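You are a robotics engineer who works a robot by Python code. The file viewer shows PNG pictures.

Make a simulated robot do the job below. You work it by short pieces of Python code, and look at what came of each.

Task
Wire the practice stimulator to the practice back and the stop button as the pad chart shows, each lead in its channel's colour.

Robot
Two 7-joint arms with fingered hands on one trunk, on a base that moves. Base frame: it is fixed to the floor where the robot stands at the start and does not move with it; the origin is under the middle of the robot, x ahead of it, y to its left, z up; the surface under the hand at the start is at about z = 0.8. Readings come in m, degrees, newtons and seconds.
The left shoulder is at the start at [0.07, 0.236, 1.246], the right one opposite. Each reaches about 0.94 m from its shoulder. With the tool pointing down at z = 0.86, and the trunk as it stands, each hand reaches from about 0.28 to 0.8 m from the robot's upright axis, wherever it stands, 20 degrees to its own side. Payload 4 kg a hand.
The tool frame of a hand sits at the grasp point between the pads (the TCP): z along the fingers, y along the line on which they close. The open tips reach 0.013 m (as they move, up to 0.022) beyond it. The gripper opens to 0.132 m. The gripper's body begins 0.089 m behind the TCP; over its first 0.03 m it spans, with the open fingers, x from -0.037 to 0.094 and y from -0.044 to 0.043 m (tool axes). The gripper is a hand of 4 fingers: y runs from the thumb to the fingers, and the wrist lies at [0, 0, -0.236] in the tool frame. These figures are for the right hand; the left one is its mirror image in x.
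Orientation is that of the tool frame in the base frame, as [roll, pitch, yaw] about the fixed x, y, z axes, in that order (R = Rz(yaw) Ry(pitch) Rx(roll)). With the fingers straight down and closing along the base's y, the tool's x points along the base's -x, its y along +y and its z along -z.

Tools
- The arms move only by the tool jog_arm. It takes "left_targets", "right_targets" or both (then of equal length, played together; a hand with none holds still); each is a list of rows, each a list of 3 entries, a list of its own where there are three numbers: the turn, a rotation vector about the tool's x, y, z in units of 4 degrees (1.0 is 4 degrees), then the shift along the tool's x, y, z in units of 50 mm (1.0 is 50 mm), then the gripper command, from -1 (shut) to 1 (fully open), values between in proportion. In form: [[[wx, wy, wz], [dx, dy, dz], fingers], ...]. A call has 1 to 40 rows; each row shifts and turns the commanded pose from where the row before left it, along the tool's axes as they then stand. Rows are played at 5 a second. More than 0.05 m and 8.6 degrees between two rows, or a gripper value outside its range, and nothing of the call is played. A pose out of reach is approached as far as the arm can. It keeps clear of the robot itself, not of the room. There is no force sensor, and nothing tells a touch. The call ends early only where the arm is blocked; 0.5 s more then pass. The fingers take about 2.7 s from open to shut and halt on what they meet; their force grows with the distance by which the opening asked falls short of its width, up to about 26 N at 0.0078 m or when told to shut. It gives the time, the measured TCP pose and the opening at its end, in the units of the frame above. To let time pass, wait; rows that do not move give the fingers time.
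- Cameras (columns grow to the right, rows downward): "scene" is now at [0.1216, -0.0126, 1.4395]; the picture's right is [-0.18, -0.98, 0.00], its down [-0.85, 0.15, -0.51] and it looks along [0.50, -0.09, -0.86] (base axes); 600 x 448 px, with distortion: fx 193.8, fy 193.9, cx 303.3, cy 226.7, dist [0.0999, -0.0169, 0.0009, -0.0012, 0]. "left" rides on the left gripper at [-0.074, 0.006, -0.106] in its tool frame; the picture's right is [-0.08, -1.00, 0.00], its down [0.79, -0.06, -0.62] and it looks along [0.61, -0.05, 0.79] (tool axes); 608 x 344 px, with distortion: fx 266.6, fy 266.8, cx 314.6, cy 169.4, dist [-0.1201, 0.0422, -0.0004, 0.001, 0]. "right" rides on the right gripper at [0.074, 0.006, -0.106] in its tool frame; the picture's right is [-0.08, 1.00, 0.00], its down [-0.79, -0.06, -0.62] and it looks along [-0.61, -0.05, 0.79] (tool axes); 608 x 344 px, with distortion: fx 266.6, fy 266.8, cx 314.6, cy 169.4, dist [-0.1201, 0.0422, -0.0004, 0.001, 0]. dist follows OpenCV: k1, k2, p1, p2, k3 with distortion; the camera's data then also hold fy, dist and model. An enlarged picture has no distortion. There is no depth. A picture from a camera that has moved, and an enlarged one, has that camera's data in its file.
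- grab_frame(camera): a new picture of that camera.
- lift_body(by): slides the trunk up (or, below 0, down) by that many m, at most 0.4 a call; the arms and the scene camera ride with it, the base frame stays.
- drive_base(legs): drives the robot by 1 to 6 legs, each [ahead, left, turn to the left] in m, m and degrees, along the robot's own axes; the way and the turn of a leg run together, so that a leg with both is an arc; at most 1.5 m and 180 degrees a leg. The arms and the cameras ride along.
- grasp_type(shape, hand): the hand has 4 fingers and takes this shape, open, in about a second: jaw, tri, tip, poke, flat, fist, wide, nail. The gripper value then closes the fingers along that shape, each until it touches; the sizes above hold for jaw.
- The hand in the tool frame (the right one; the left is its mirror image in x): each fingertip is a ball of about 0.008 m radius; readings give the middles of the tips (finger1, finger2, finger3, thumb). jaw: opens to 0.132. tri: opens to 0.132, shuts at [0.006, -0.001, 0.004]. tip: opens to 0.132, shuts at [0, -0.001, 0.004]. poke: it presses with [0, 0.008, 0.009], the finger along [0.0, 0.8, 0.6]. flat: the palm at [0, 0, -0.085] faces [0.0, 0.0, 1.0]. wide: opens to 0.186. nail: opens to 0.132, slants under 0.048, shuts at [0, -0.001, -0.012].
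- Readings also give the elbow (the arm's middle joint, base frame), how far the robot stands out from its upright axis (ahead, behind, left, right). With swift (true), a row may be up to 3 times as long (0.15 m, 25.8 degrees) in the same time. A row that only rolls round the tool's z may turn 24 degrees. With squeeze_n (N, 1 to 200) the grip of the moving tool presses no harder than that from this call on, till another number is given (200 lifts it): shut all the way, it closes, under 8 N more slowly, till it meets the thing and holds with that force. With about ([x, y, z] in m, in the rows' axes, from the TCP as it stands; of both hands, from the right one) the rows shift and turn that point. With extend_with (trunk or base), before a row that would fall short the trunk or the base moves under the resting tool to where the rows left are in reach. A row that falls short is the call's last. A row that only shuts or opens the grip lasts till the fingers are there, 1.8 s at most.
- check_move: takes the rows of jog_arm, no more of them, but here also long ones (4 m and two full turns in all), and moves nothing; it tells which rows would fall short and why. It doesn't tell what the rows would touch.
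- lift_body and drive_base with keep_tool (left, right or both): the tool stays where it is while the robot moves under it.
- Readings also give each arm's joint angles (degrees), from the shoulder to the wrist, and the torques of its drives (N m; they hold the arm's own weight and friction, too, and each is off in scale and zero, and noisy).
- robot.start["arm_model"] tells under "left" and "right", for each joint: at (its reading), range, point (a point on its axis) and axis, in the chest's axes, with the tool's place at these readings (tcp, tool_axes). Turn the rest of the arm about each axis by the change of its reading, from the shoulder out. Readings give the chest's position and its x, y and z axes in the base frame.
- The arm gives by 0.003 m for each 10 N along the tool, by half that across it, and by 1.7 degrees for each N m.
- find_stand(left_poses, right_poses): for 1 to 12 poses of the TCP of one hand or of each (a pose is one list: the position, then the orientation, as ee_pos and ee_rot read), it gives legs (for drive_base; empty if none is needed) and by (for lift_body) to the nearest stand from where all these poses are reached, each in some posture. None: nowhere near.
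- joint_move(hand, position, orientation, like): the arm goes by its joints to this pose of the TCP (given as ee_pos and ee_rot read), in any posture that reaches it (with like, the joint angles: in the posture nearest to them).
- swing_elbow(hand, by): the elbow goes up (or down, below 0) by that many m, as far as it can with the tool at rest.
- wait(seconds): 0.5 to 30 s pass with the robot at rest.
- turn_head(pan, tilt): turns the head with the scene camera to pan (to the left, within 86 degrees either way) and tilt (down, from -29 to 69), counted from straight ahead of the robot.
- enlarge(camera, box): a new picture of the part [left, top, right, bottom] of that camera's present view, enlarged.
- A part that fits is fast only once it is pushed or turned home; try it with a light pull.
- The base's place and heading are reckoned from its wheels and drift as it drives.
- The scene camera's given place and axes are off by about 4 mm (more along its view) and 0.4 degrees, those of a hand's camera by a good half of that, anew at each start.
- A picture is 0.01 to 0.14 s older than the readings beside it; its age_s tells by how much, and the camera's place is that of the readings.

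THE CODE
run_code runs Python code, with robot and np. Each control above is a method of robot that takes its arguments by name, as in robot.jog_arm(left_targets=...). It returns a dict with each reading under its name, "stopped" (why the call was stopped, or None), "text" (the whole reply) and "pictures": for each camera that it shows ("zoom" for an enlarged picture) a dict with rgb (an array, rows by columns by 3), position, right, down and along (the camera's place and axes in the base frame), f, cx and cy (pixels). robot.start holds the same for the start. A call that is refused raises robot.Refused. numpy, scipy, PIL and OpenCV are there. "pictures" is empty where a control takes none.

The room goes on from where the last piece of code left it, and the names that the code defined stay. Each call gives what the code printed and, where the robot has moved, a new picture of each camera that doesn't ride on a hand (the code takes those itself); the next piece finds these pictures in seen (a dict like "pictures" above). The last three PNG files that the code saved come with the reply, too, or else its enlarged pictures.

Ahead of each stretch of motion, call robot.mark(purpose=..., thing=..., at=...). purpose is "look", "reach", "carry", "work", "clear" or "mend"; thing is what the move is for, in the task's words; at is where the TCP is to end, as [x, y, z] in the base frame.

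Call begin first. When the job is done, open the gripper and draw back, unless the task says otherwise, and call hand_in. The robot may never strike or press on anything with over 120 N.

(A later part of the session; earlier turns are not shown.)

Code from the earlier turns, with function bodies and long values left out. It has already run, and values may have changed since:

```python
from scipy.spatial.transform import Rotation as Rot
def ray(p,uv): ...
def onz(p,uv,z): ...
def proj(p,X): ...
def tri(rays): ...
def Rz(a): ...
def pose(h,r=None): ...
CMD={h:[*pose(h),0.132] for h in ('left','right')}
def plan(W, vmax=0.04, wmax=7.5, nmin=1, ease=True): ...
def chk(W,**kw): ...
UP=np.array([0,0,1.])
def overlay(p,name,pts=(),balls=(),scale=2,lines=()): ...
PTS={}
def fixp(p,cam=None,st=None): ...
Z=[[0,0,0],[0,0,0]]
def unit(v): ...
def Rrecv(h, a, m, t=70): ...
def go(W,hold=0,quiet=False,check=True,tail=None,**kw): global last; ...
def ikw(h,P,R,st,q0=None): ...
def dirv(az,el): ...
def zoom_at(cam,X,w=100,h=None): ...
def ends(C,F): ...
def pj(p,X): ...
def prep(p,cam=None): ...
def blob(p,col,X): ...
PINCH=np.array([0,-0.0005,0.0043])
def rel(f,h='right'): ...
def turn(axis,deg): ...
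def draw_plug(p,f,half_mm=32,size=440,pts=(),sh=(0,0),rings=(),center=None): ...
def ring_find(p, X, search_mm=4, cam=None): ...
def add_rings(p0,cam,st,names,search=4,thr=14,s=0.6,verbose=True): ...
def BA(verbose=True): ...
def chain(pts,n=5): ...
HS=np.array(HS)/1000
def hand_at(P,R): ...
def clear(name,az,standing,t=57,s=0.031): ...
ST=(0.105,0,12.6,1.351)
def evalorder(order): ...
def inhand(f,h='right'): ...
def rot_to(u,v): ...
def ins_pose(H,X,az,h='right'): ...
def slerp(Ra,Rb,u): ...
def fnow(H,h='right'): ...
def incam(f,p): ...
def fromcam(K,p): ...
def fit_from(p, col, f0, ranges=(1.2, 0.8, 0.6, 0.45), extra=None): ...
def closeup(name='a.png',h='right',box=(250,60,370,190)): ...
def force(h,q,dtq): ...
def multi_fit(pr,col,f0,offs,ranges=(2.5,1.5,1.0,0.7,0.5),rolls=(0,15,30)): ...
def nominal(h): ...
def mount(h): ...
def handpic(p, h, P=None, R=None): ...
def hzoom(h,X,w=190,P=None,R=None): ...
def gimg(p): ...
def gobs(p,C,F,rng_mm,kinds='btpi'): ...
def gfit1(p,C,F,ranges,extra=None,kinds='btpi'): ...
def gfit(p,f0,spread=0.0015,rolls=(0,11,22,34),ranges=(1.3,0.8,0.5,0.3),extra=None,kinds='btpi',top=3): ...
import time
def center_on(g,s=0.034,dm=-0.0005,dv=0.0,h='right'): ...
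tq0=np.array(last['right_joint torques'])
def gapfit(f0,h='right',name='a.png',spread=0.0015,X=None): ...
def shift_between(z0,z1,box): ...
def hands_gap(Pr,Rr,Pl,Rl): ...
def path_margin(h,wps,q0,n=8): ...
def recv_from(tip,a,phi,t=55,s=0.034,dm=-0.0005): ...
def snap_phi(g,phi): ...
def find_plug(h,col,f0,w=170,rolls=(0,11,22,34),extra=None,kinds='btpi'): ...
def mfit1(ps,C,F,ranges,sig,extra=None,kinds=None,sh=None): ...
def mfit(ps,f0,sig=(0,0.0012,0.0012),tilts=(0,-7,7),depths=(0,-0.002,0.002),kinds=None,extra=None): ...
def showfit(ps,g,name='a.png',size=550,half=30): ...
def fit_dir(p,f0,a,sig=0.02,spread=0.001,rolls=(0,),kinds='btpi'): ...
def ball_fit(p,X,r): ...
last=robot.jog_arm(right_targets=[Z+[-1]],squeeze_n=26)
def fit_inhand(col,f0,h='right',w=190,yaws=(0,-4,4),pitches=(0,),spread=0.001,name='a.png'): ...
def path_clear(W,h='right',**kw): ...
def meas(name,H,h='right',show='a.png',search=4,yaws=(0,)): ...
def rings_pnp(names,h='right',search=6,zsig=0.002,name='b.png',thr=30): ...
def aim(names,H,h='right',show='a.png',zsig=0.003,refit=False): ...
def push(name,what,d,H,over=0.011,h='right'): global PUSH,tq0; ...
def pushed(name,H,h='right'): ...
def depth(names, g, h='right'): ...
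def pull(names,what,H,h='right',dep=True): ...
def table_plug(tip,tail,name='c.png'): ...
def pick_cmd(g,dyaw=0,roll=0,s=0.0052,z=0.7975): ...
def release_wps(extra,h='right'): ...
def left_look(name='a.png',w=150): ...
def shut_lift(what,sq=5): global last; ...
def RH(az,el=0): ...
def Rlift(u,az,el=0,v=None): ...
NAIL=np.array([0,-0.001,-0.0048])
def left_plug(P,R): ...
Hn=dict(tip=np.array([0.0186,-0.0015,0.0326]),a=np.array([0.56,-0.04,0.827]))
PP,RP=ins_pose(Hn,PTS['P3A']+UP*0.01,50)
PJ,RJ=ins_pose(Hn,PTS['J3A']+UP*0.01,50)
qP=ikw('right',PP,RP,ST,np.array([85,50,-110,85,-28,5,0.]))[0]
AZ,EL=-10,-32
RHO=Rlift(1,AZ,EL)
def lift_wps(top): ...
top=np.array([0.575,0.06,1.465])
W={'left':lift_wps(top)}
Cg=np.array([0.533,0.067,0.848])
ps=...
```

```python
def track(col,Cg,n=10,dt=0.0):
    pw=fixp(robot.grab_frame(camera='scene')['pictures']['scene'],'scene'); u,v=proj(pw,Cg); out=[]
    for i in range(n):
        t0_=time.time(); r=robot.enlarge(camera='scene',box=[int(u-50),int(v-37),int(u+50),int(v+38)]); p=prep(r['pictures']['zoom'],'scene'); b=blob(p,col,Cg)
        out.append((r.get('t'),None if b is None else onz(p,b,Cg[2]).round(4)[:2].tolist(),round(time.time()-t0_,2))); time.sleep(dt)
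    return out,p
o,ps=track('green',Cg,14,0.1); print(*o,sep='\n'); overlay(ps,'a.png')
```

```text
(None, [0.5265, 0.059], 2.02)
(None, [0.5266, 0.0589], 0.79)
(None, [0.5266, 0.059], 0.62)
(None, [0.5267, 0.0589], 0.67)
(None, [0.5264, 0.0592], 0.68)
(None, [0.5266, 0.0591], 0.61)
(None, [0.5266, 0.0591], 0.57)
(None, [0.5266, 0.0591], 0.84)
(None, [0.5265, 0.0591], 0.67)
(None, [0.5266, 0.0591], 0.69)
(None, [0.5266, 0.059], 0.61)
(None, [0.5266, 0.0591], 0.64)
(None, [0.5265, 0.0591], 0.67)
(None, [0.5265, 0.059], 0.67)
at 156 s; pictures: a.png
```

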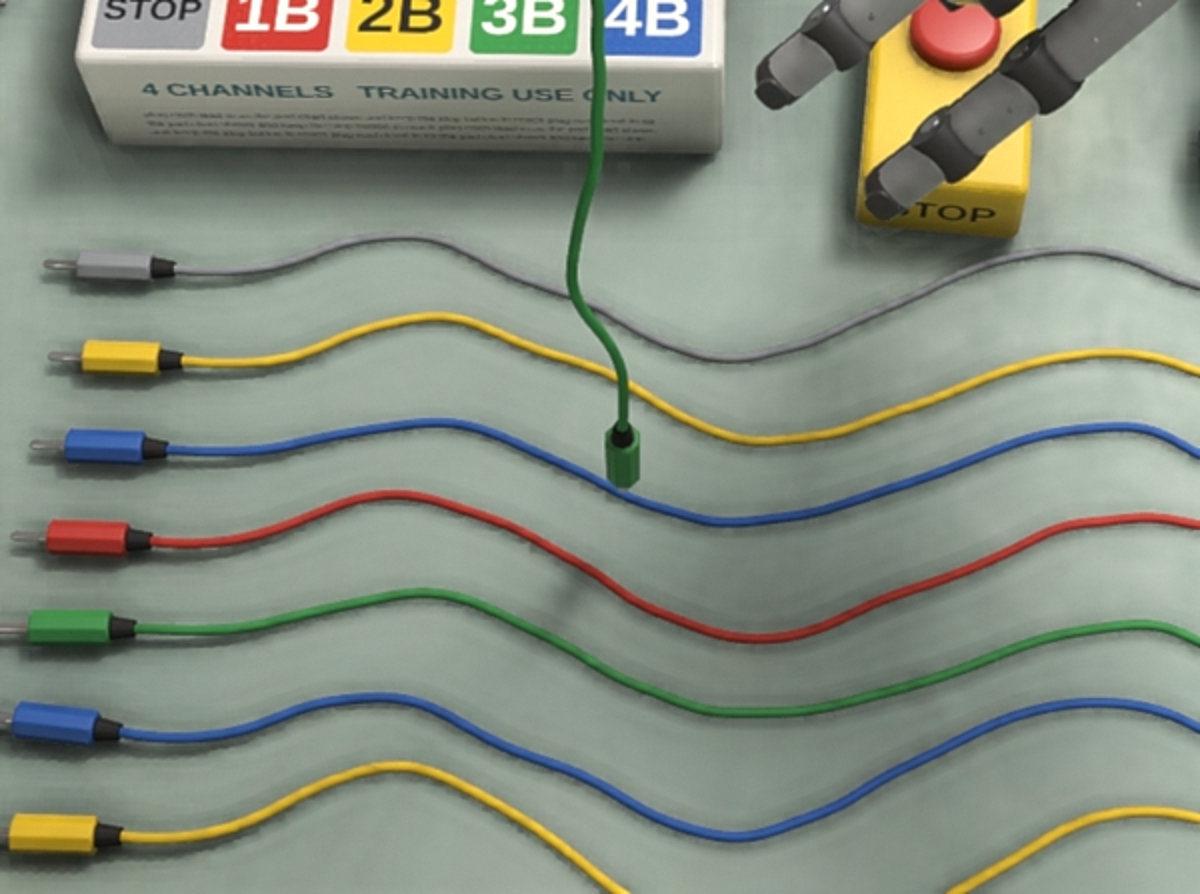

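```python
f0=dict(C=np.array([0.5266,0.059,0.848]),a=-UP)
fs=gfit(ps,f0,spread=0.001,extra=lambda C,F:np.r_[(C[2]-0.848)/0.01]); print(fs['C'],fs['a'],fs['n'],fs['score'])
def catch_pose(g,phi=55,t=54,s=0.034,snap=True,lean=0):
    a=g['a']; ph=snap_phi(g,phi) if snap else phi
    return recv_from(g['tip'],a,ph,t,s)+(ph,)
fs0=dict(fs); fs0['a']=-UP; fs0['tip']=fs['C']-UP*0.02675
Pr,Rr,m_,ph=catch_pose(fs0,55,snap=False)
Ppre=Pr-m_*0.036+UP*0.006
W={'right':[(np.array([0.575,-0.045,0.925]),slerp(CMD['right'][1],Rr,0.6),0.026),(Ppre-m_*0.025+UP*0.012,Rr,0.026),(Ppre,Rr,0.026)]}
robot.mark(purpose='reach',thing='green lead, plug for pad 3A',at=Pr.tolist())
go(W,vmax=0.035)
def see_hanging(col,f0,h='right',w=170):
    p=hzoom(h,f0['C'],w); s=prep(zoom_at('scene',f0['C'],100)); bs=[blob(q,col,f0['C']) for q in (p,s)]
    C,e=tri([ray(q,b) for q,b in zip((p,s),bs)]) if all(b is not None for b in bs) else (f0['C'],None); print('blobs',C,e)
    g=gfit(p,dict(C=C,a=f0['a']),spread=0.001,ranges=(2.5,1.5,0.9,0.5,0.3))
    g=mfit([p,s],g,sig=(0,0.0015),tilts=(0,-7,7),depths=(0,-0.003,0.003)); print(round(g['score']),g['n'],g['shmm'],'tip',g['tip'],'a',g['a'].round(3),end=' '); rel(g,h); showfit([p,s],g); return g
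g=see_hanging('green',fs0)
overlay(robot.grab_frame(camera='right')['pictures']['right'],'b.png')
```

```text
[0.5277 0.0594 0.8495] [-0.1717  0.0153 -0.985 ] b40/41 t1/2 p0/0 i0/0  31.62776964691706
t 158.5 stopped None chest [0.1048, -0.0001, 1.3524]
right [0.5046 0.0293 0.8664] err mm [-0.3  1.6  0.2] deg [0.  0.1 0.3] w 0.0268 q [66.7, 46.2, -120.0, 125.4, -8.2, -47.4, -5.6]
    tips [[22.7, 101.8, -11.8], [-0.6, 21.3, 5.0], [-23.0, 102.1, -12.1], [-0.7, -21.6, 2.4]] tq [13.68, 0.78, 4.48, 3.17, 1.21, 0.3, 0.3]
blobs [0.5278 0.063  0.8553] [np.float64(0.0008910441422355865), np.float64(0.0008910441422357601)]
155 ['174/220', '42/43'] [[0.0, -0.0], [0.4, -1.4]] tip [0.5292 0.0645 0.8296] a [-0.006  0.04  -0.999] {'s': 34.5, 'dm': -39.4, 'dv': 0.6, 't': 55.7, 'yaw': 1.5}
at 158 s; pictures: scene, a.png, b.png
```

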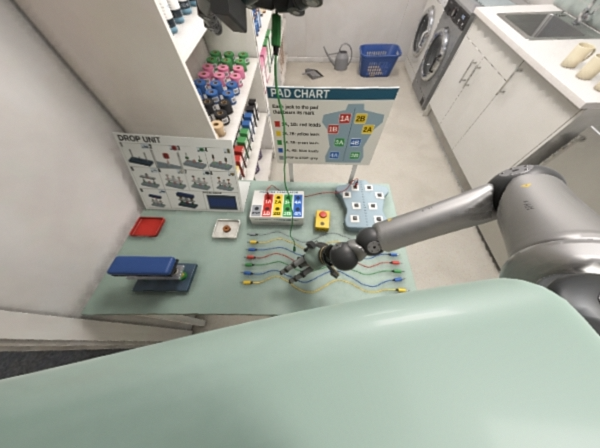

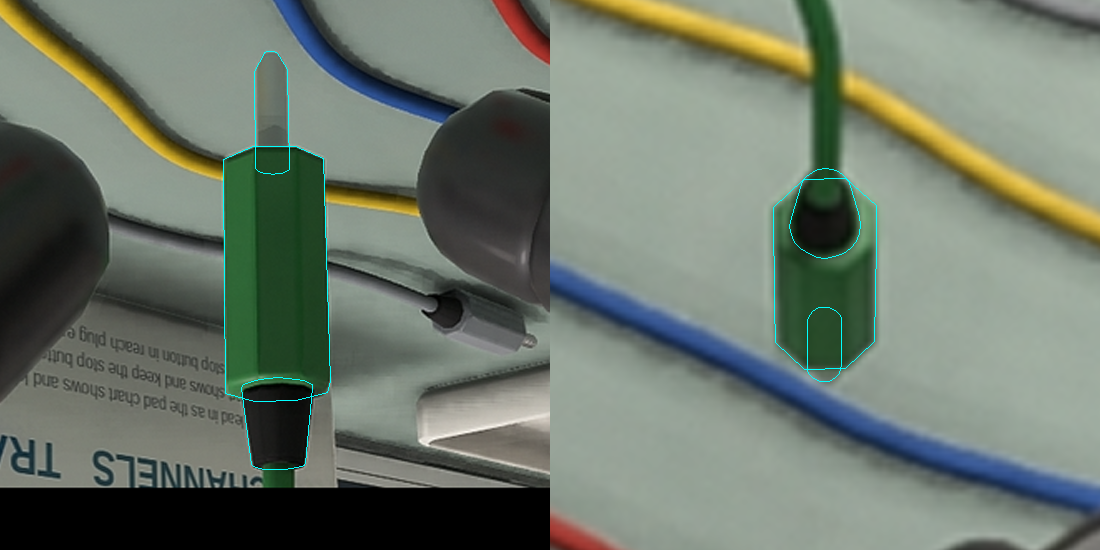

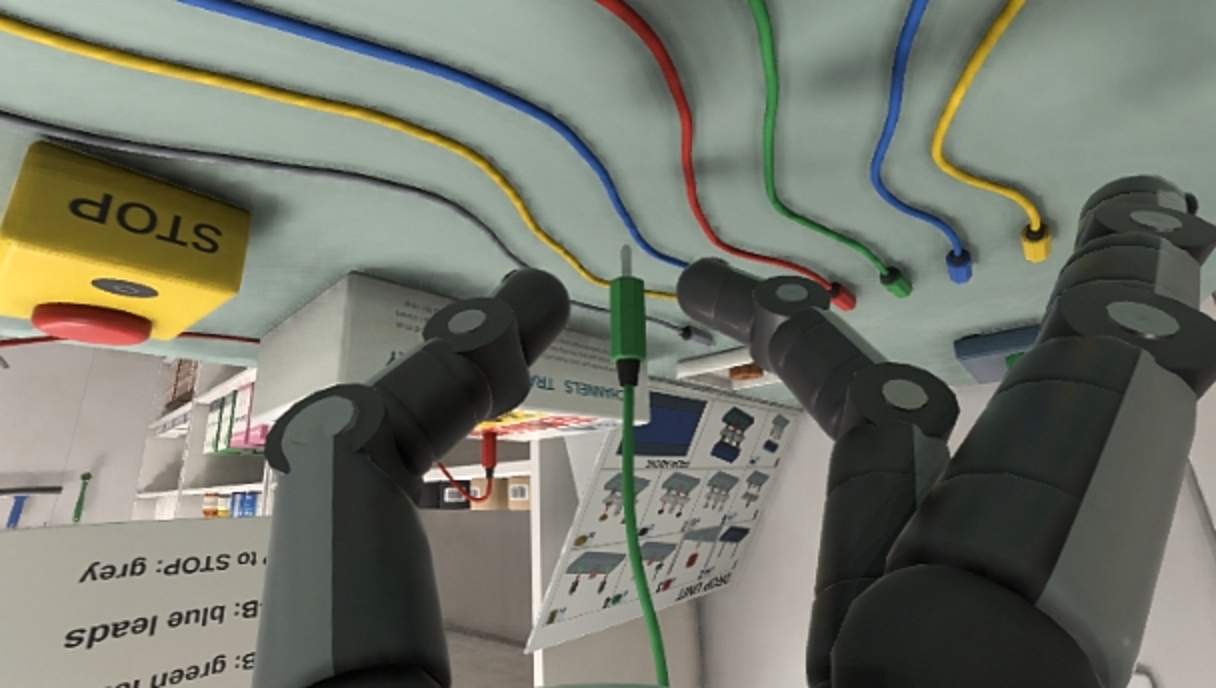

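```python
def approach(g,phi,t=55,s=0.0342,dm=-0.001,w=0.018,h='right'):
    ph=snap_phi(g,phi); Pr,Rr,m_=recv_from(g['tip'],g['a'],ph,t,s,dm); P,R=pose(h); Pc,Rc,_=CMD[h]
    Pr=Pr+(Pc-P); Rr=(Rc@R.T)@Rr; print('phi',round(ph,1))
    go({h:[(Pr-m_*0.014,Rr,0.024),(Pr,Rr,w)]},vmax=0.012,quiet=True)
def recheck(g,other='scene',h='right',name='a.png'):
    p=hzoom(h,g['C'],190); s=prep(zoom_at('scene',g['C'],100)) if other=='scene' else hzoom('left',g['C'],130)
    g1=fit_dir(p,g,g['a'],0.03,spread=0.0015); print('one cam',round(g1['score']),g1['n'],end=' '); rel(g1,h)
    g2=mfit([p,s],g1,sig=(0,0.0012),tilts=(0,),depths=(0,-0.002,0.002)); print('two cams',round(g2['score']),g2['n'],g2['shmm'],g2['a'].round(3),end=' '); rel(g2,h); showfit([p,s],g2,name); return g1,g2
approach(g,55)
g1,g2=recheck(g)
```

```text
phi 49.5
one cam 37 b41/55 t8/10 p20/21 i18/22  {'s': 31.4, 'dm': 4.5, 'dv': -4.2, 't': 56.1, 'yaw': -0.0}
two cams 48 ['80/108', '18/21'] [[0.0, -0.0], [0.6, -1.1]] [ 0.016  0.06  -0.998] {'s': 31.0, 'dm': 6.3, 'dv': -3.9, 't': 56.6, 'yaw': -0.0}
at 160 s; pictures: scene, a.png
```

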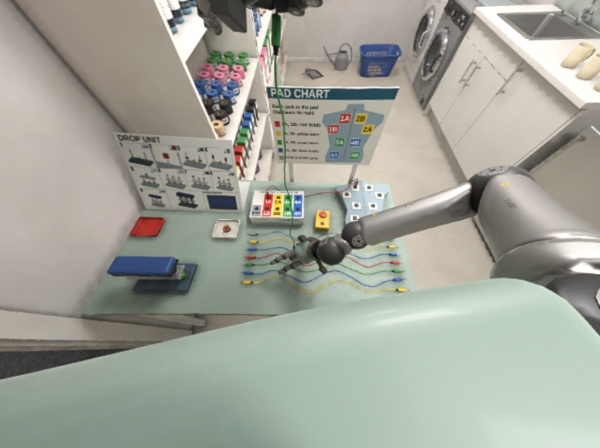

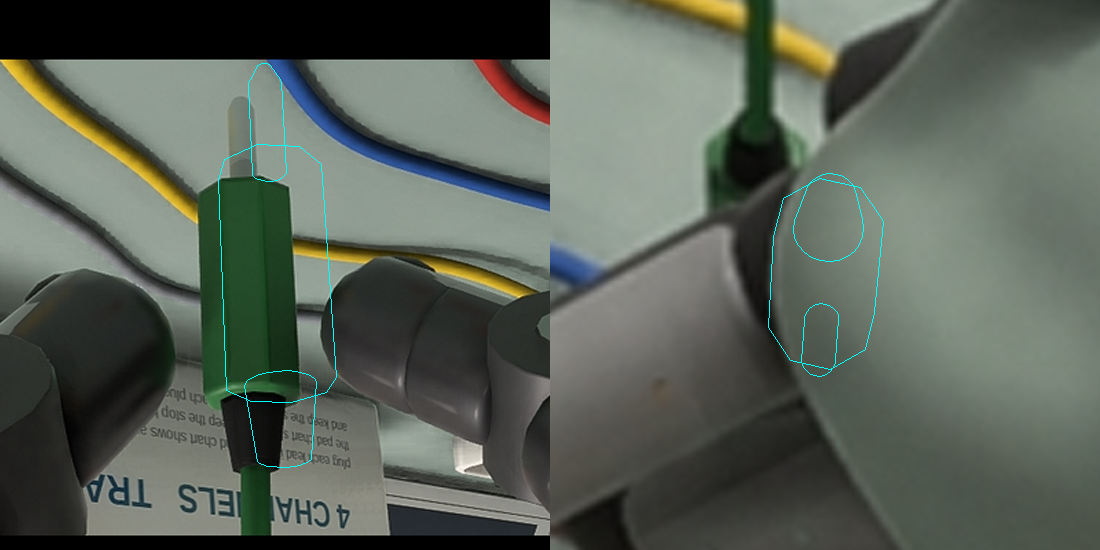

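```python
overlay(zoom_at('scene',g['C']+UP*0.08,100),'b.png')
g1,p=find_plug('right','green',dict(C=g['C']+m_*0.007,a=g['a']),w=190,extra=lambda C,F:np.cross(F[:,2],g['a'])/0.04); print(round(g1['score']),g1['n'],g1['tip'],g1['a']); rel(g1)
draw_plug(p,g1,size=600).save('a.png')
overlay(robot.grab_frame(camera='left')['pictures']['left'],'c.png')
```

```text
116 b93/98 t33/36 p22/53 i26/39  [0.5352 0.0641 0.8268] [-0.0051  0.0392 -0.9992]
{'s': 34.2, 'dm': -5.4, 'dv': 0.1, 't': 54.9, 'yaw': 0.1}
at 160 s; pictures: b.png, a.png, c.png
```

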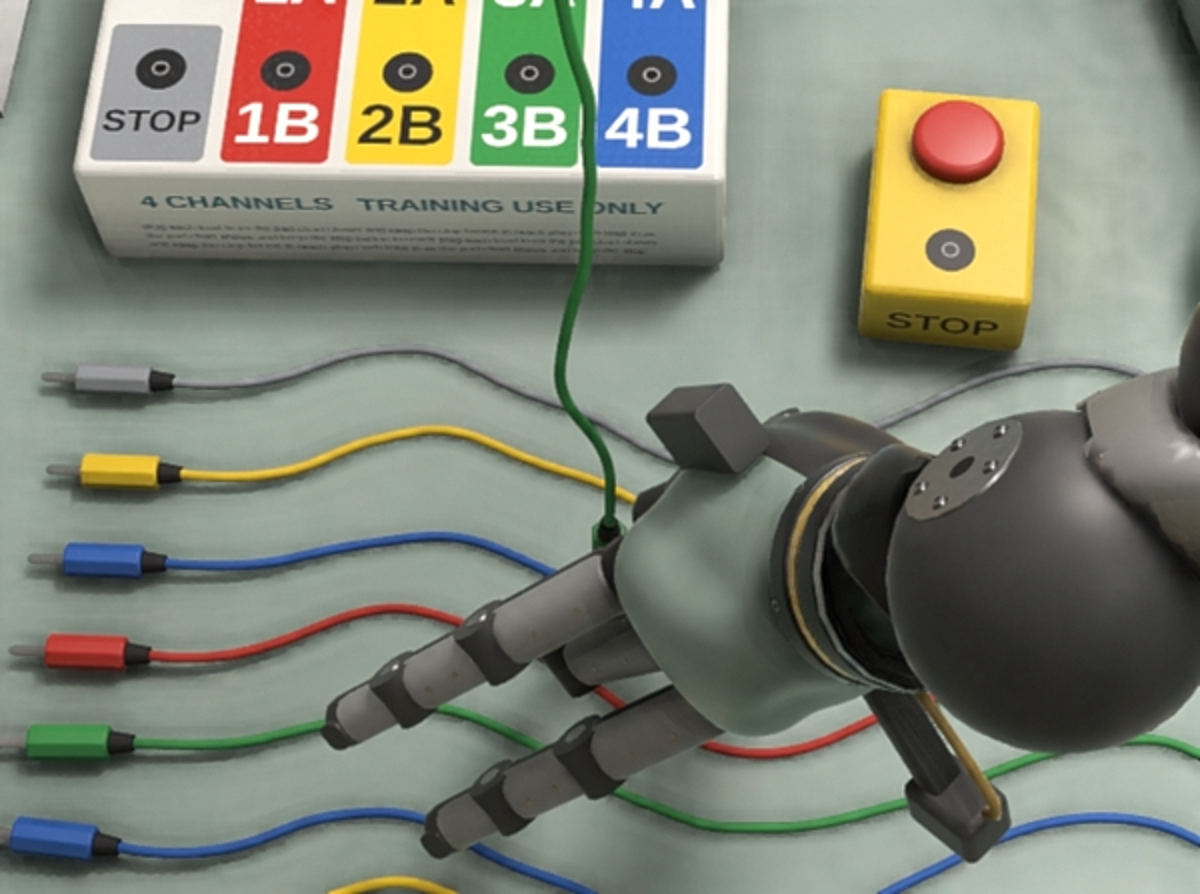

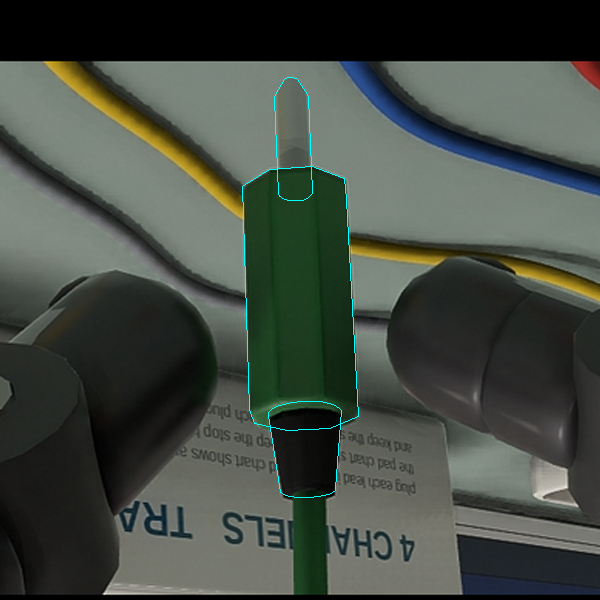

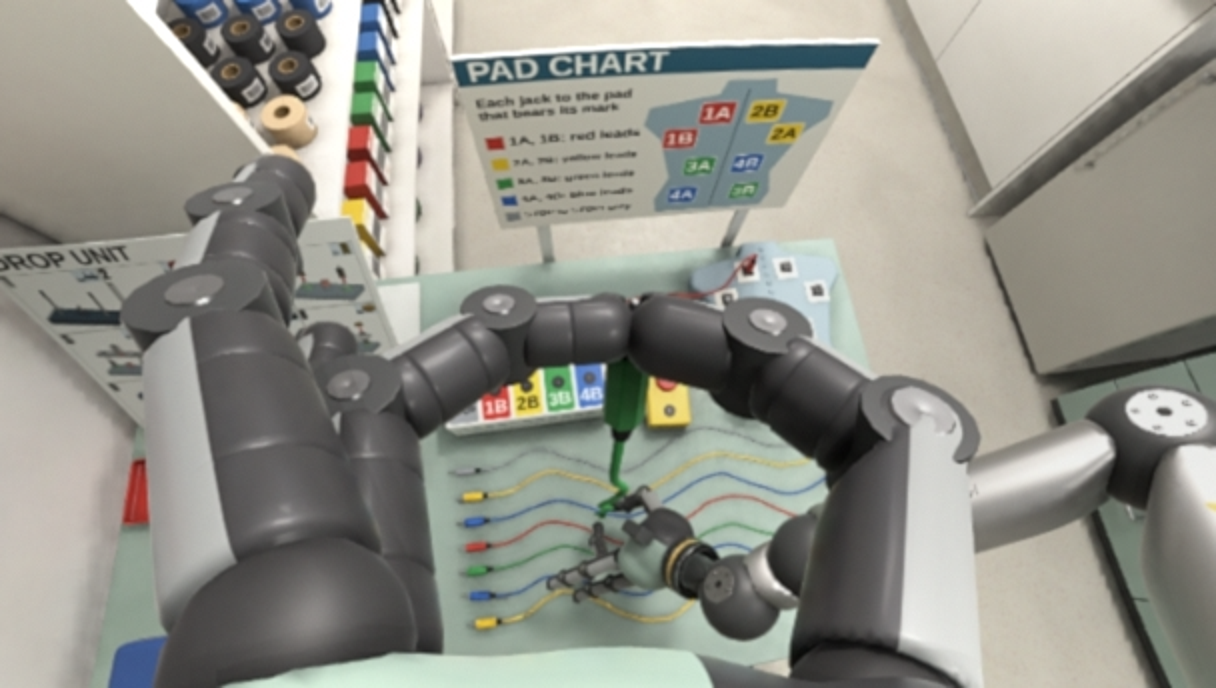

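```python
def close_on(g,s=0.0342,dm=-0.0006,h='right'):
    global last
    d=center_on(g,s,dm); Pc,Rc,w=CMD[h]; print('shift',(d*1000).round(1))
    rows,_=plan({h:[(Pc+d,Rc,w)]},nmin=1) if np.linalg.norm(d)>0.0008 else ({h+'_targets':[]},0)
    rr=rows[h+'_targets']; CMD[h][0]=Pc+d if rr else Pc
    last=robot.jog_arm(**{h+'_targets':rr+[Z+[-1]]},squeeze_n=26); CMD[h][2]=0; print('t',last['t'],'w',last[h+'_grip_width'])
close_on(g1,dm=0.0)
g,pr=fit_inhand('green',dict(g1,C=g1['C']+m_*0.0005))
```

```text
shift [3.6 4.  0.1]
t 161.4 w 0.0085
65 b50/59 t21/27 p44/55 i17/34  {'s': 38.6, 'dm': -7.6, 'dv': -0.4, 't': 52.5, 'yaw': -2.9}
at 161 s; pictures: scene, a.png
```

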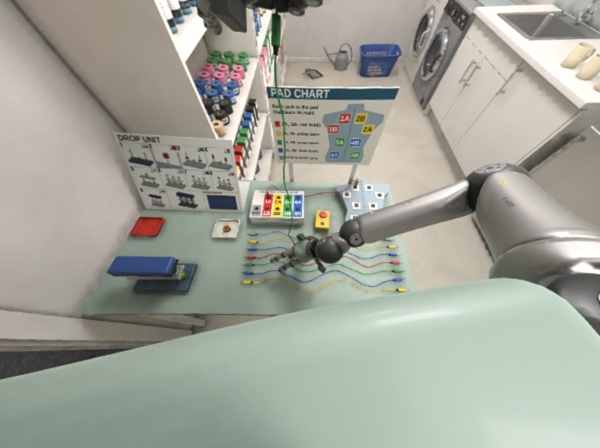

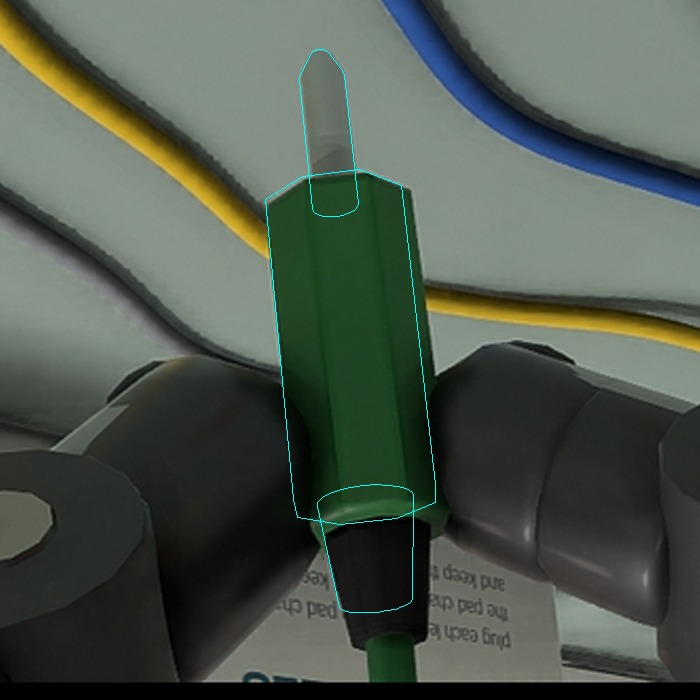

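```python
def fit_held(h='right',t0=55,name='a.png',yaws=(-3,1,-7),ss=(0.034,0.0315,0.0365),rolls=(0,15,30),dv0=-0.0005,verbose=True):
    P,R=pose(h); G=P+R@PINCH; out=[]; p=None
    for y in yaws:
        a=R@unit([np.cos(np.radians(t0)),np.tan(np.radians(y)),np.sin(np.radians(t0))]); m=unit(np.cross(a,R[:,1])); v=np.cross(m,a)
        if p is None: p=hzoom(h,G+a*0.010,200)
        def ex(C,F):
            d=G-C; aa=F[:,2]; mm=unit(np.cross(aa,R[:,1])); return np.array([(d@mm+0.0005)/0.002,(d@np.cross(mm,aa)-dv0)/0.001,(np.degrees(np.arcsin(aa@R[:,2]))-t0)/4])
        for s in ss:
            for r0 in rolls:
                g=gfit1(p,G+a*(s-0.02675)-v*dv0,np.stack([m,np.cross(a,m),a],1)@Rz(r0),(1.6,1.0,0.6,0.35),ex)
                if g: out.append(g)
    out.sort(key=lambda g:-g['score']); vd=unit(out[0]['C']-p['position'])
    o2=[gfit1(p,g['C']+vd*dd,g['F'],(0.7,0.45,0.3,0.25),ex) for g in out[:2] for dd in (0,-0.0015,0.0015)]
    g=max([x for x in o2 if x],key=lambda g:g['score']); print(round(g['score']),g['n'],end=' '); rel(g,h)
    if name: draw_plug(p,g,size=700,half_mm=28).save(name)
    return g
t0_=time.time(); g=fit_held(); print(time.time()-t0_)
```

```text
99 b72/86 t37/37 p20/51 i24/25  {'s': 33.2, 'dm': 2.0, 'dv': -1.3, 't': 54.5, 'yaw': -3.8}
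10.688724279403687
at 161 s; pictures: a.png
```

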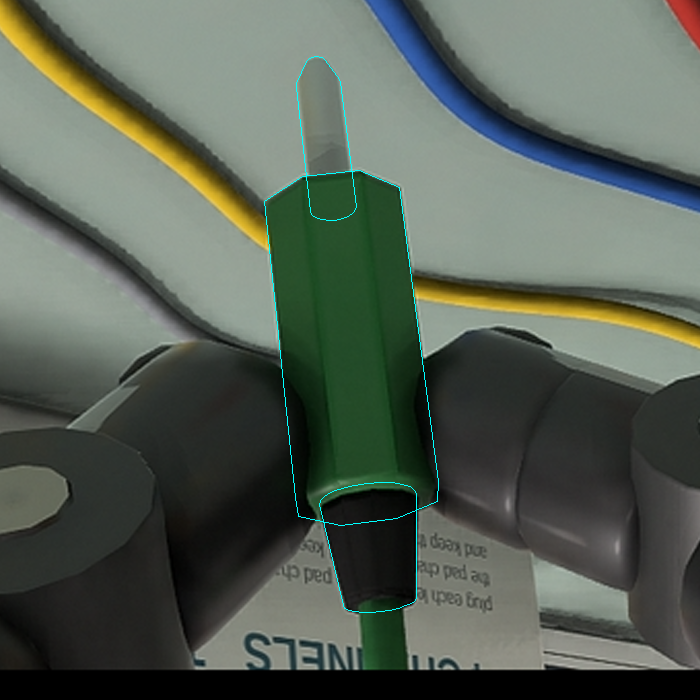

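```python
def carry_to_pad(name,az,H,PLh,what,via=None,hover=0.009):
    PP,RP=ins_pose(H,PTS[name]+UP*hover,az); Pc,Rc,_=CMD['right']; Pl,Rl,_=CMD['left']; PLh=np.array(PLh,float)
    a=Pc+0.15*(PP-Pc); a[2]=0.93; b=Pc+0.8*(PP-Pc); b[2]=0.945
    W={'right':[(a,slerp(Rc,RP,0.2),0),(b,slerp(Rc,RP,0.9),0),(PP,RP,0)],
       'left':[(Pl+0.2*(PLh-Pl),Rl,0),(Pl+0.85*(PLh-Pl),RHO,0),(PLh,RHO,0)]}
    path_clear(W,vmax=0.035)
    robot.mark(purpose='carry',thing=what,at=PP.tolist()); go(W,vmax=0.035,quiet=True)
    print('t',last['t'],'q',last['right_joint angles'],last['left_joint angles'])
H=inhand(g)
carry_to_pad('P3A',50,H,[0.64,0.07,1.21],'green lead, plug for pad 3A')
Xj,d,f=aim(['P3A','P4B','P1B','P2A'],H,refit=True)
overlay(robot.grab_frame(camera='right')['pictures']['right'],'c.png')
```

```text
max x 0.786 min z 0.864 hands gap 211 rows 14
t 165.2 q [77.1, 66.4, -110.7, 95.4, -22.1, -3.6, -2.2] [128.0, 11.8, -114.5, 129.9, -58.4, -38.7, -85.7]
P3A 88 [0.3 0.2 0. ]; P4B 90 [ 0.2 -1.4  0. ]; P1B 57 [ 1.4 -0.1  0. ]; P2A 90 [ 1.1 -2.3  0. ]; 
 offset mm [-1.4 -1.3  1.7] +- [0.3 0.2 0.2] yaw -0.26 rms 0.52
93 b74/90 t31/35 p18/48 i26/31  {'s': 33.9, 'dm': 1.5, 'dv': -1.0, 't': 54.7, 'yaw': -3.7}
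tip->ring mm [-1.7 -3.2 -7.2] tilt 0.6
at 165 s; pictures: scene, b.png, a.png, c.png
```

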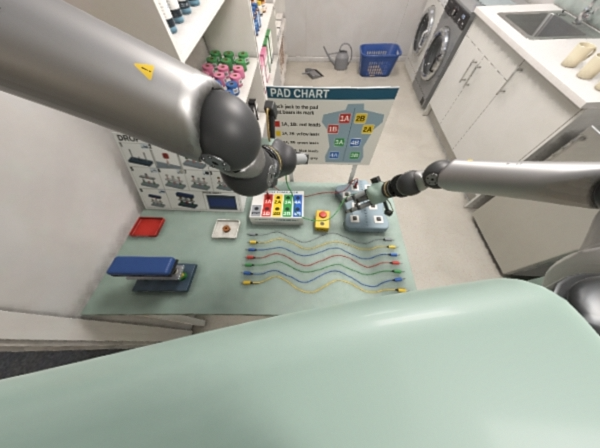

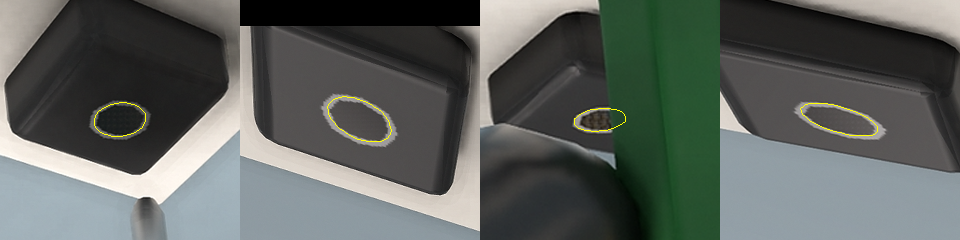

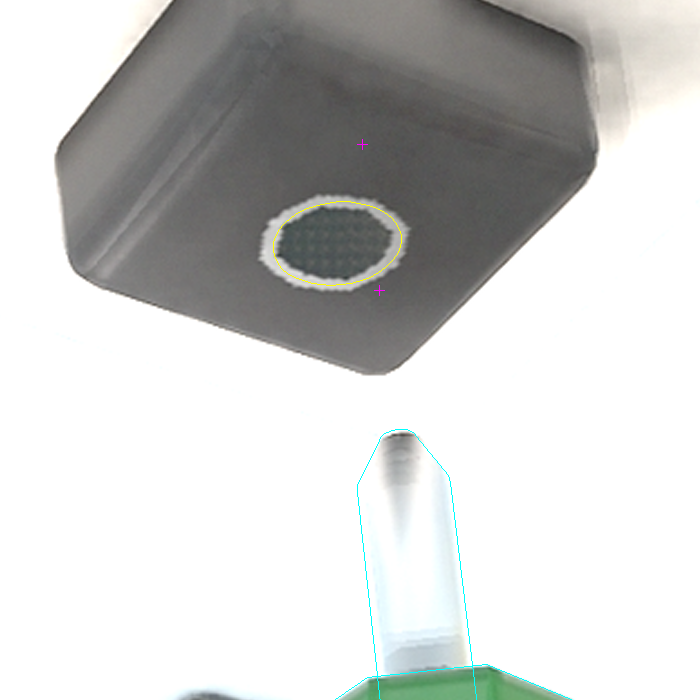

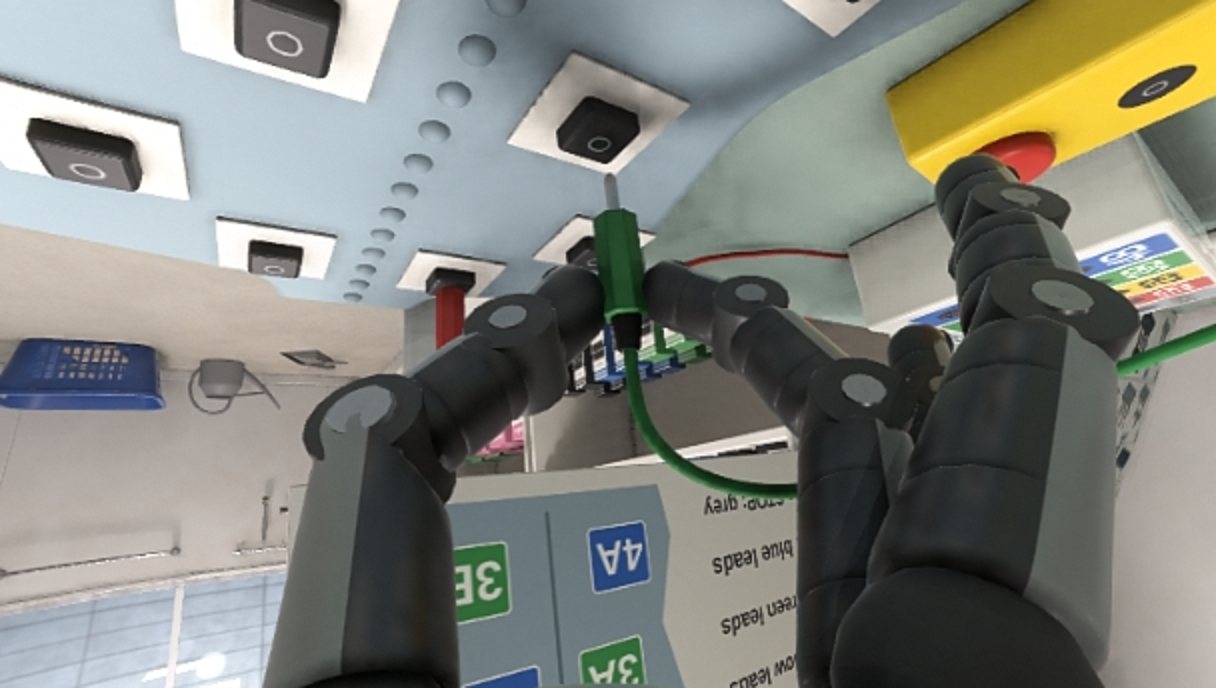

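```python
def step_to(d,f,above=0.0025,h='right'):
    global H
    H=inhand(f,h); Pc,Rc,_=CMD[h]; go({h:[(Pc+d+UP*above,Rc,0)]},nmin=2,quiet=True)
step_to(d,f)
Xj,d,f=aim(['P3A','P4B','P2A'],H)
```

```text
P3A 66 [-0.9 -0.1  0. ]; P4B 90 [-0.9 -1.9  0. ]; P2A 90 [ 0.2 -2.9  0. ]; 
 offset mm [-3.2 -1.9  2. ] +- [0.3 0.2 0.2] yaw -0.08 rms 0.26
tip->ring mm [-0.8  0.7 -1.3] tilt 0.6
at 166 s; pictures: scene, b.png, a.png
```

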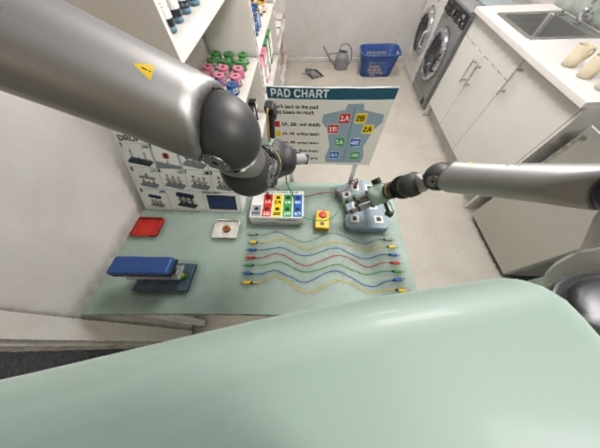

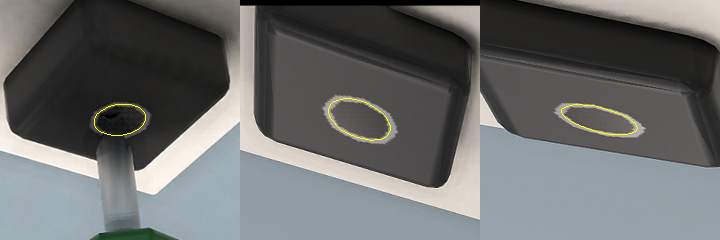

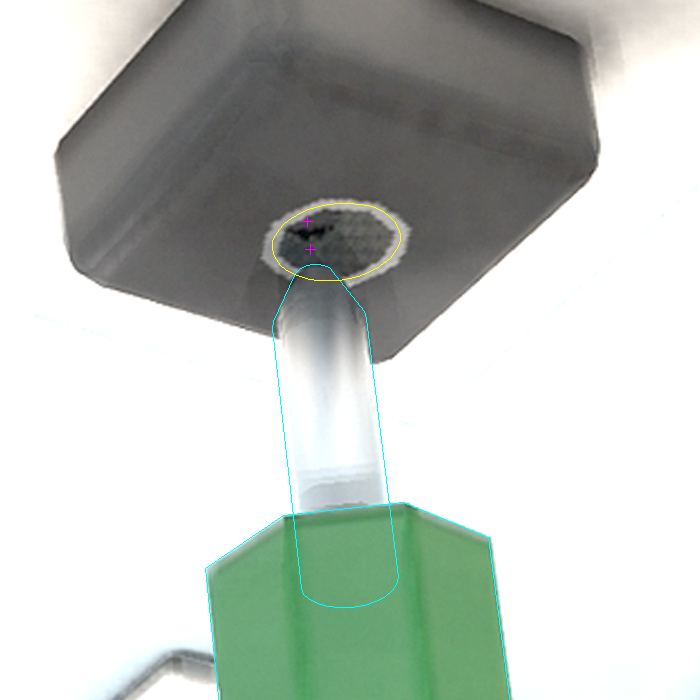

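```python
def push(name,what,d,H,over=0.011,h='right'):
    global tq0,PUSH
    Pc,Rc,_=CMD[h]; m=-unit(np.r_[Rc[:2,0],0]); tq0=np.array(last[h+'_joint torques']); P0=Pc+d
    w=[(P0+UP*min(0.001,-d[2]),Rc,0),(P0-UP*0.005,Rc,0),(P0-UP*(0.014+over)-m*0.0025,Rc,0)]
    robot.mark(purpose='work',thing=what,at=(P0-UP*0.014).tolist())
    go({h:w},vmax=0.004,ease=False,quiet=True); PUSH=(P0,Rc,m); return pushed(name,H,h)
def pull(names,what,H,h='right',dep=True):
    P0,Rc,m=PUSH; w=P0-UP*0.012
    robot.mark(purpose='work',thing='light pull on the '+what,at=w.tolist())
    go({h:[(w,Rc,0)]},vmax=0.006,ease=False,quiet=True); g=pushed(names[0],H,h)
    if dep: depth(names,g,h)
    return g
g=push('P3A','green plug into pad 3A',d-dirv(40,0)*0.0003,H)
depth(['P3A','P4B','P2A'],g); z=closeup('c.png')
```

```text
t 167.9 err [3.4 1.5 8. ] force [ -2.1  -1.4 -13.5] w 0.0088
82 b70/92 t37/38 p0/0 i28/36  [-0.02 -0.02 -1.  ] {'s': 31.9, 'dm': 2.1, 'dv': -1.7, 't': 51.8, 'yaw': -4.1}
P4B 86 [ 1.  -2.1  0. ]; P2A 90 [ 2.3 -3.1  0. ]; 
 offset mm [-1.1 -2.2  1.5] +- [1.  0.1 0.6] yaw -0.06 rms 0.17
body face above the jack top, mm [-0.8 -0.5 -0.1]
at 168 s; pictures: scene, a.png, b.png, c.png
```

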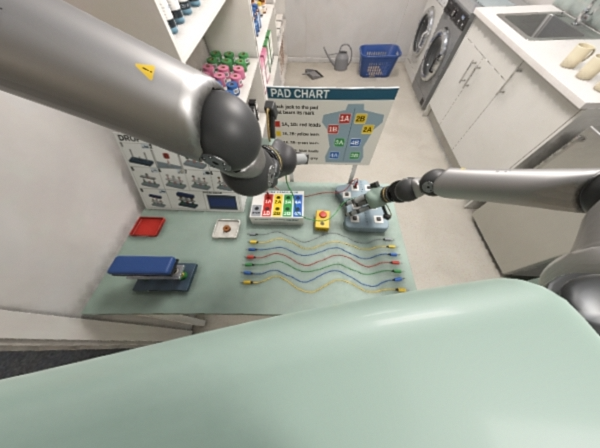

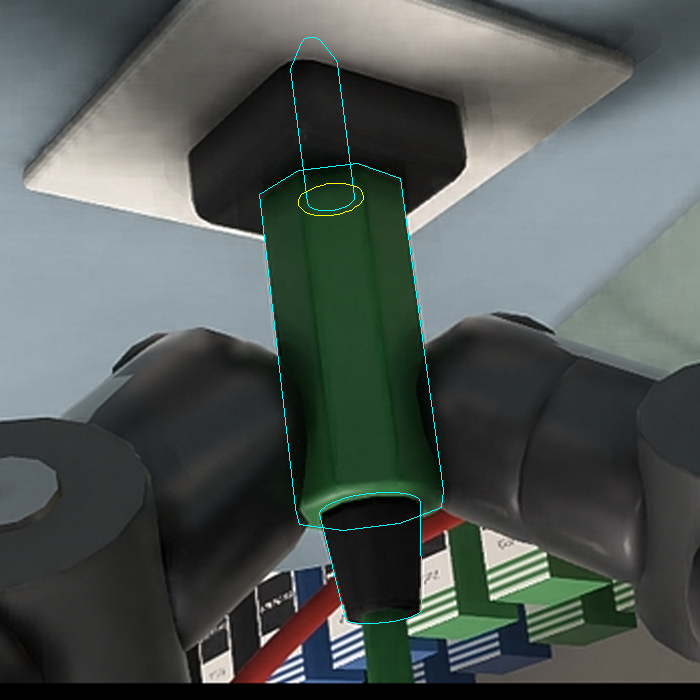

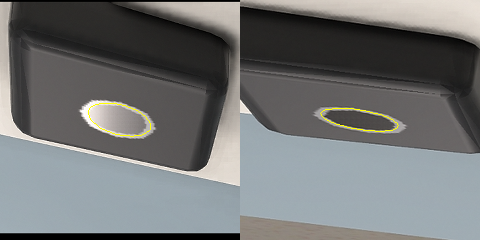

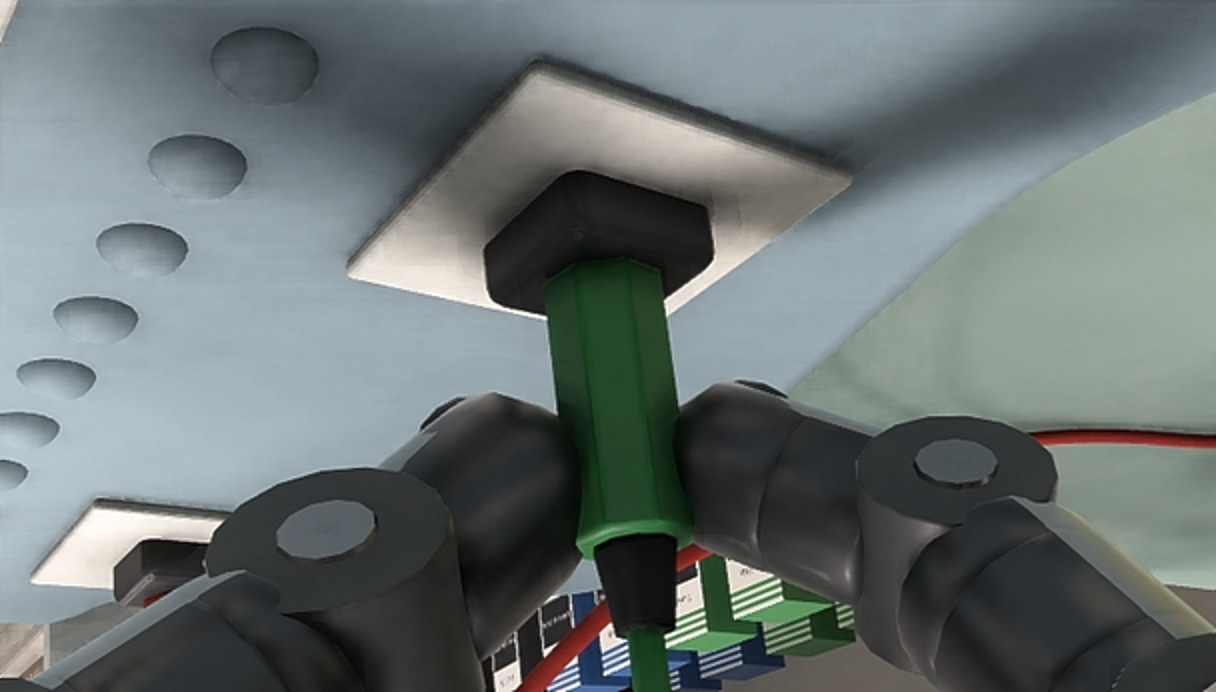

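```python
g=pull(['P3A','P4B','P2A'],'green plug in pad 3A',H)
def see_left(name='c.png'):
    P,R=pose('left'); f0=left_plug(P,R); p=hzoom('left',f0['C'],190); a=f0['a']; tip0=f0['tip']
    ex=lambda C,F:np.r_[(ends(C,F)[0]-tip0)/0.0015,np.cross(F[:,2],a)/0.12]
    out=[]
    for pt in (0,-8,8):
        Q=turn(R[:,1],pt); f1=dict(C=tip0-Q@a*0.02675,F=Q@f0['F'],a=Q@a); out.append(gfit(p,f1,spread=0.001,rolls=(0,15,30),extra=ex,kinds='bti',top=1))
    g=max(out,key=lambda g:g['score']); print('left plug',round(g['score']),g['n'],'tip (tool)',(R.T@(g['tip']-P)*1000).round(1),'a (tool)',(R.T@g['a']).round(3))
    draw_plug(p,g,size=600).save(name); return g
gl=see_left()
```

```text
t 169.0 err [ 0.3  0.9 -2.3] force [-1.2 -0.7  5.4] w 0.0086
85 b80/87 t35/36 p0/0 i21/34  [ 0.008 -0.004 -1.   ] {'s': 33.5, 'dm': 2.1, 'dv': -1.4, 't': 54.5, 'yaw': -4.6}
P4B 85 [ 1.8 -1.2  0. ]; P2A 90 [ 3.7 -2.7  0. ]; 
 offset mm [-1.6 -1.3  2.4] +- [0.9 0.1 0.6] yaw -0.1 rms 0.27
body face above the jack top, mm [-0.8 -0.5  0. ]
left plug 60 b61/65 t15/15 p0/0 i27/27  tip (tool) [-4.  -2.3 -2.8] a (tool) [-1.    -0.     0.005]
at 169 s; pictures: scene, a.png, b.png, c.png
```

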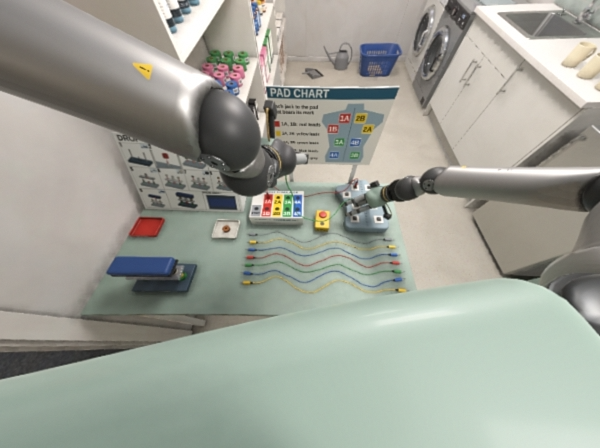

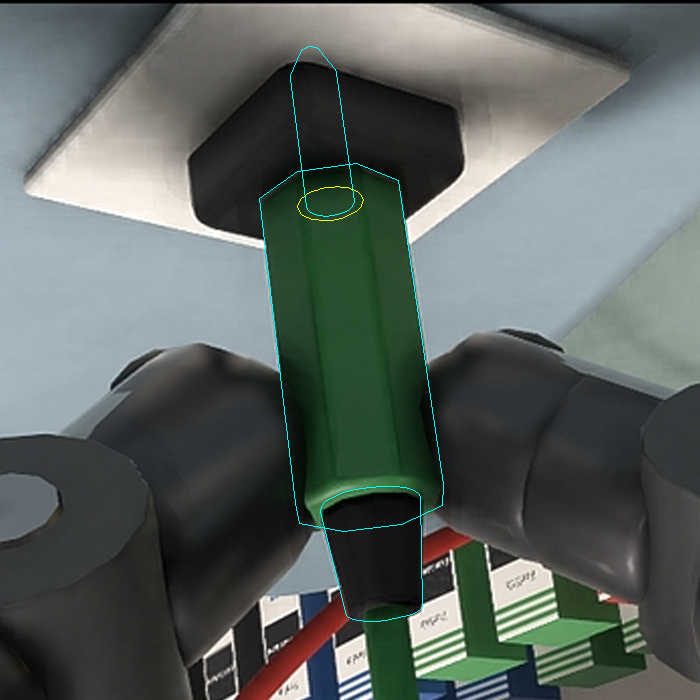

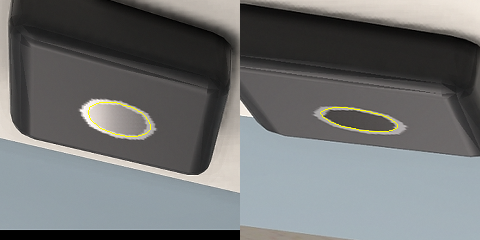

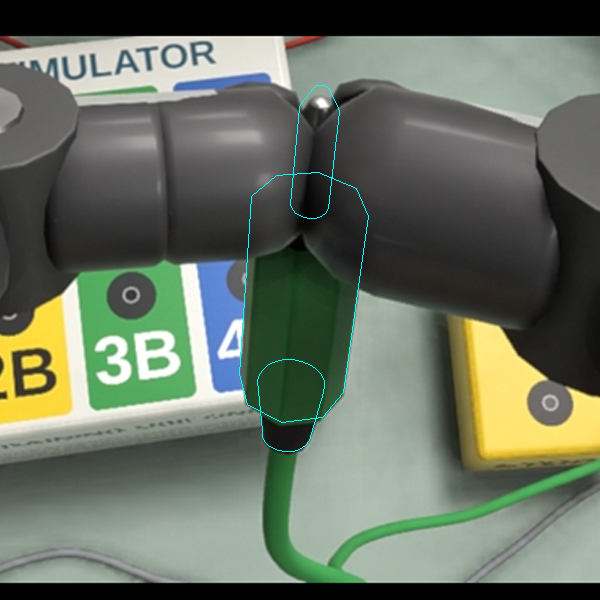

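```python
def to_handover(gl,name,what_old,what,phi=50,off=0.09):
    P0,Rc,mp=PUSH; ph=snap_phi(gl,phi); Pr,Rr,m_=recv_from(gl['tip'],gl['a'],ph,55.5)
    az=np.degrees(np.arctan2(mp[1],mp[0])); am=(az+np.degrees(np.arctan2(m_[1],m_[0])))/2
    Rm=Rrecv('right',dirv(am+90,10),unit(dirv(am,0)),56)
    rw=release_wps([]); Pb=(P0+Pr)/2-dirv(am,0)*off+UP*0.02; Pd=Pr-m_*0.075-gl['a']*0.02; Ppre=Pr-m_*0.028-gl['a']*0.003
    rest=[(Pb,Rm,0.026),(Pd,slerp(Rm,Rr,0.9),0.026),(Ppre,Rr,0.026)]
    path_clear({'right':rw+rest}); c=chk({'right':rw+rest}); assert 'every row is in reach' in c['text']
    robot.mark(purpose='clear',thing=what_old,at=rw[-1][0].tolist())
    go({'right':rw},vmax=0.025,ease=False,quiet=True); overlay(hzoom('right',PTS[name]+UP*0.015,170),'c.png')
    robot.mark(purpose='reach',thing=what,at=Pr.tolist())
    go({'right':rest},quiet=True); print('t',last['t'],'phi',round(ph),last['right_joint angles'])
    p=hzoom('right',gl['C'],170); pl=hzoom('left',gl['C'],190); g0=fnow(HLk,'left')
    g1=fit_dir(p,g0,g0['a'],0.03,spread=0.002); g=mfit([p,pl],g1,tilts=(0,),depths=(0,-0.002,0.002),kinds=['btpi','bti'])
    print(round(g['score']),g['n'],g['shmm'],'vs left cam',((g['C']-g0['C'])*1000).round(1),g['a'].round(3),end=' '); rel(g); showfit([p,pl],g); return g,ph
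HLk=inhand(gl,'left')
g,ph=to_handover(gl,'P3A','green plug in pad 3A','green lead, plug for jack 3A')
overlay(robot.grab_frame(camera='right')['pictures']['right'],'b.png')
```

```text
max x 0.784 min z 0.861 hands gap 16 rows 37
37 rows: every row is in reach
right fingertips at the last pose, as now bent (base frame): [[0.656, -0.009, 1.165], [0.612, 0.043, 1.184], [0.66, 0.026, 1.136], [0.594, 0.054, 1.194]]
t 178.9 phi 53 [-22.5, -2.5, -16.8, 121.6, -6.8, 24.1, 118.5]
170 ['173/192', '82/98'] [[0.0, -0.0], [0.0, 0.7]] vs left cam [0.4 0.  0.5] [ 0.509 -0.086  0.857] {'s': 35.9, 'dm': -29.4, 'dv': 1.2, 't': 55.4, 'yaw': -1.7}
at 179 s; pictures: scene, c.png, a.png, b.png
```

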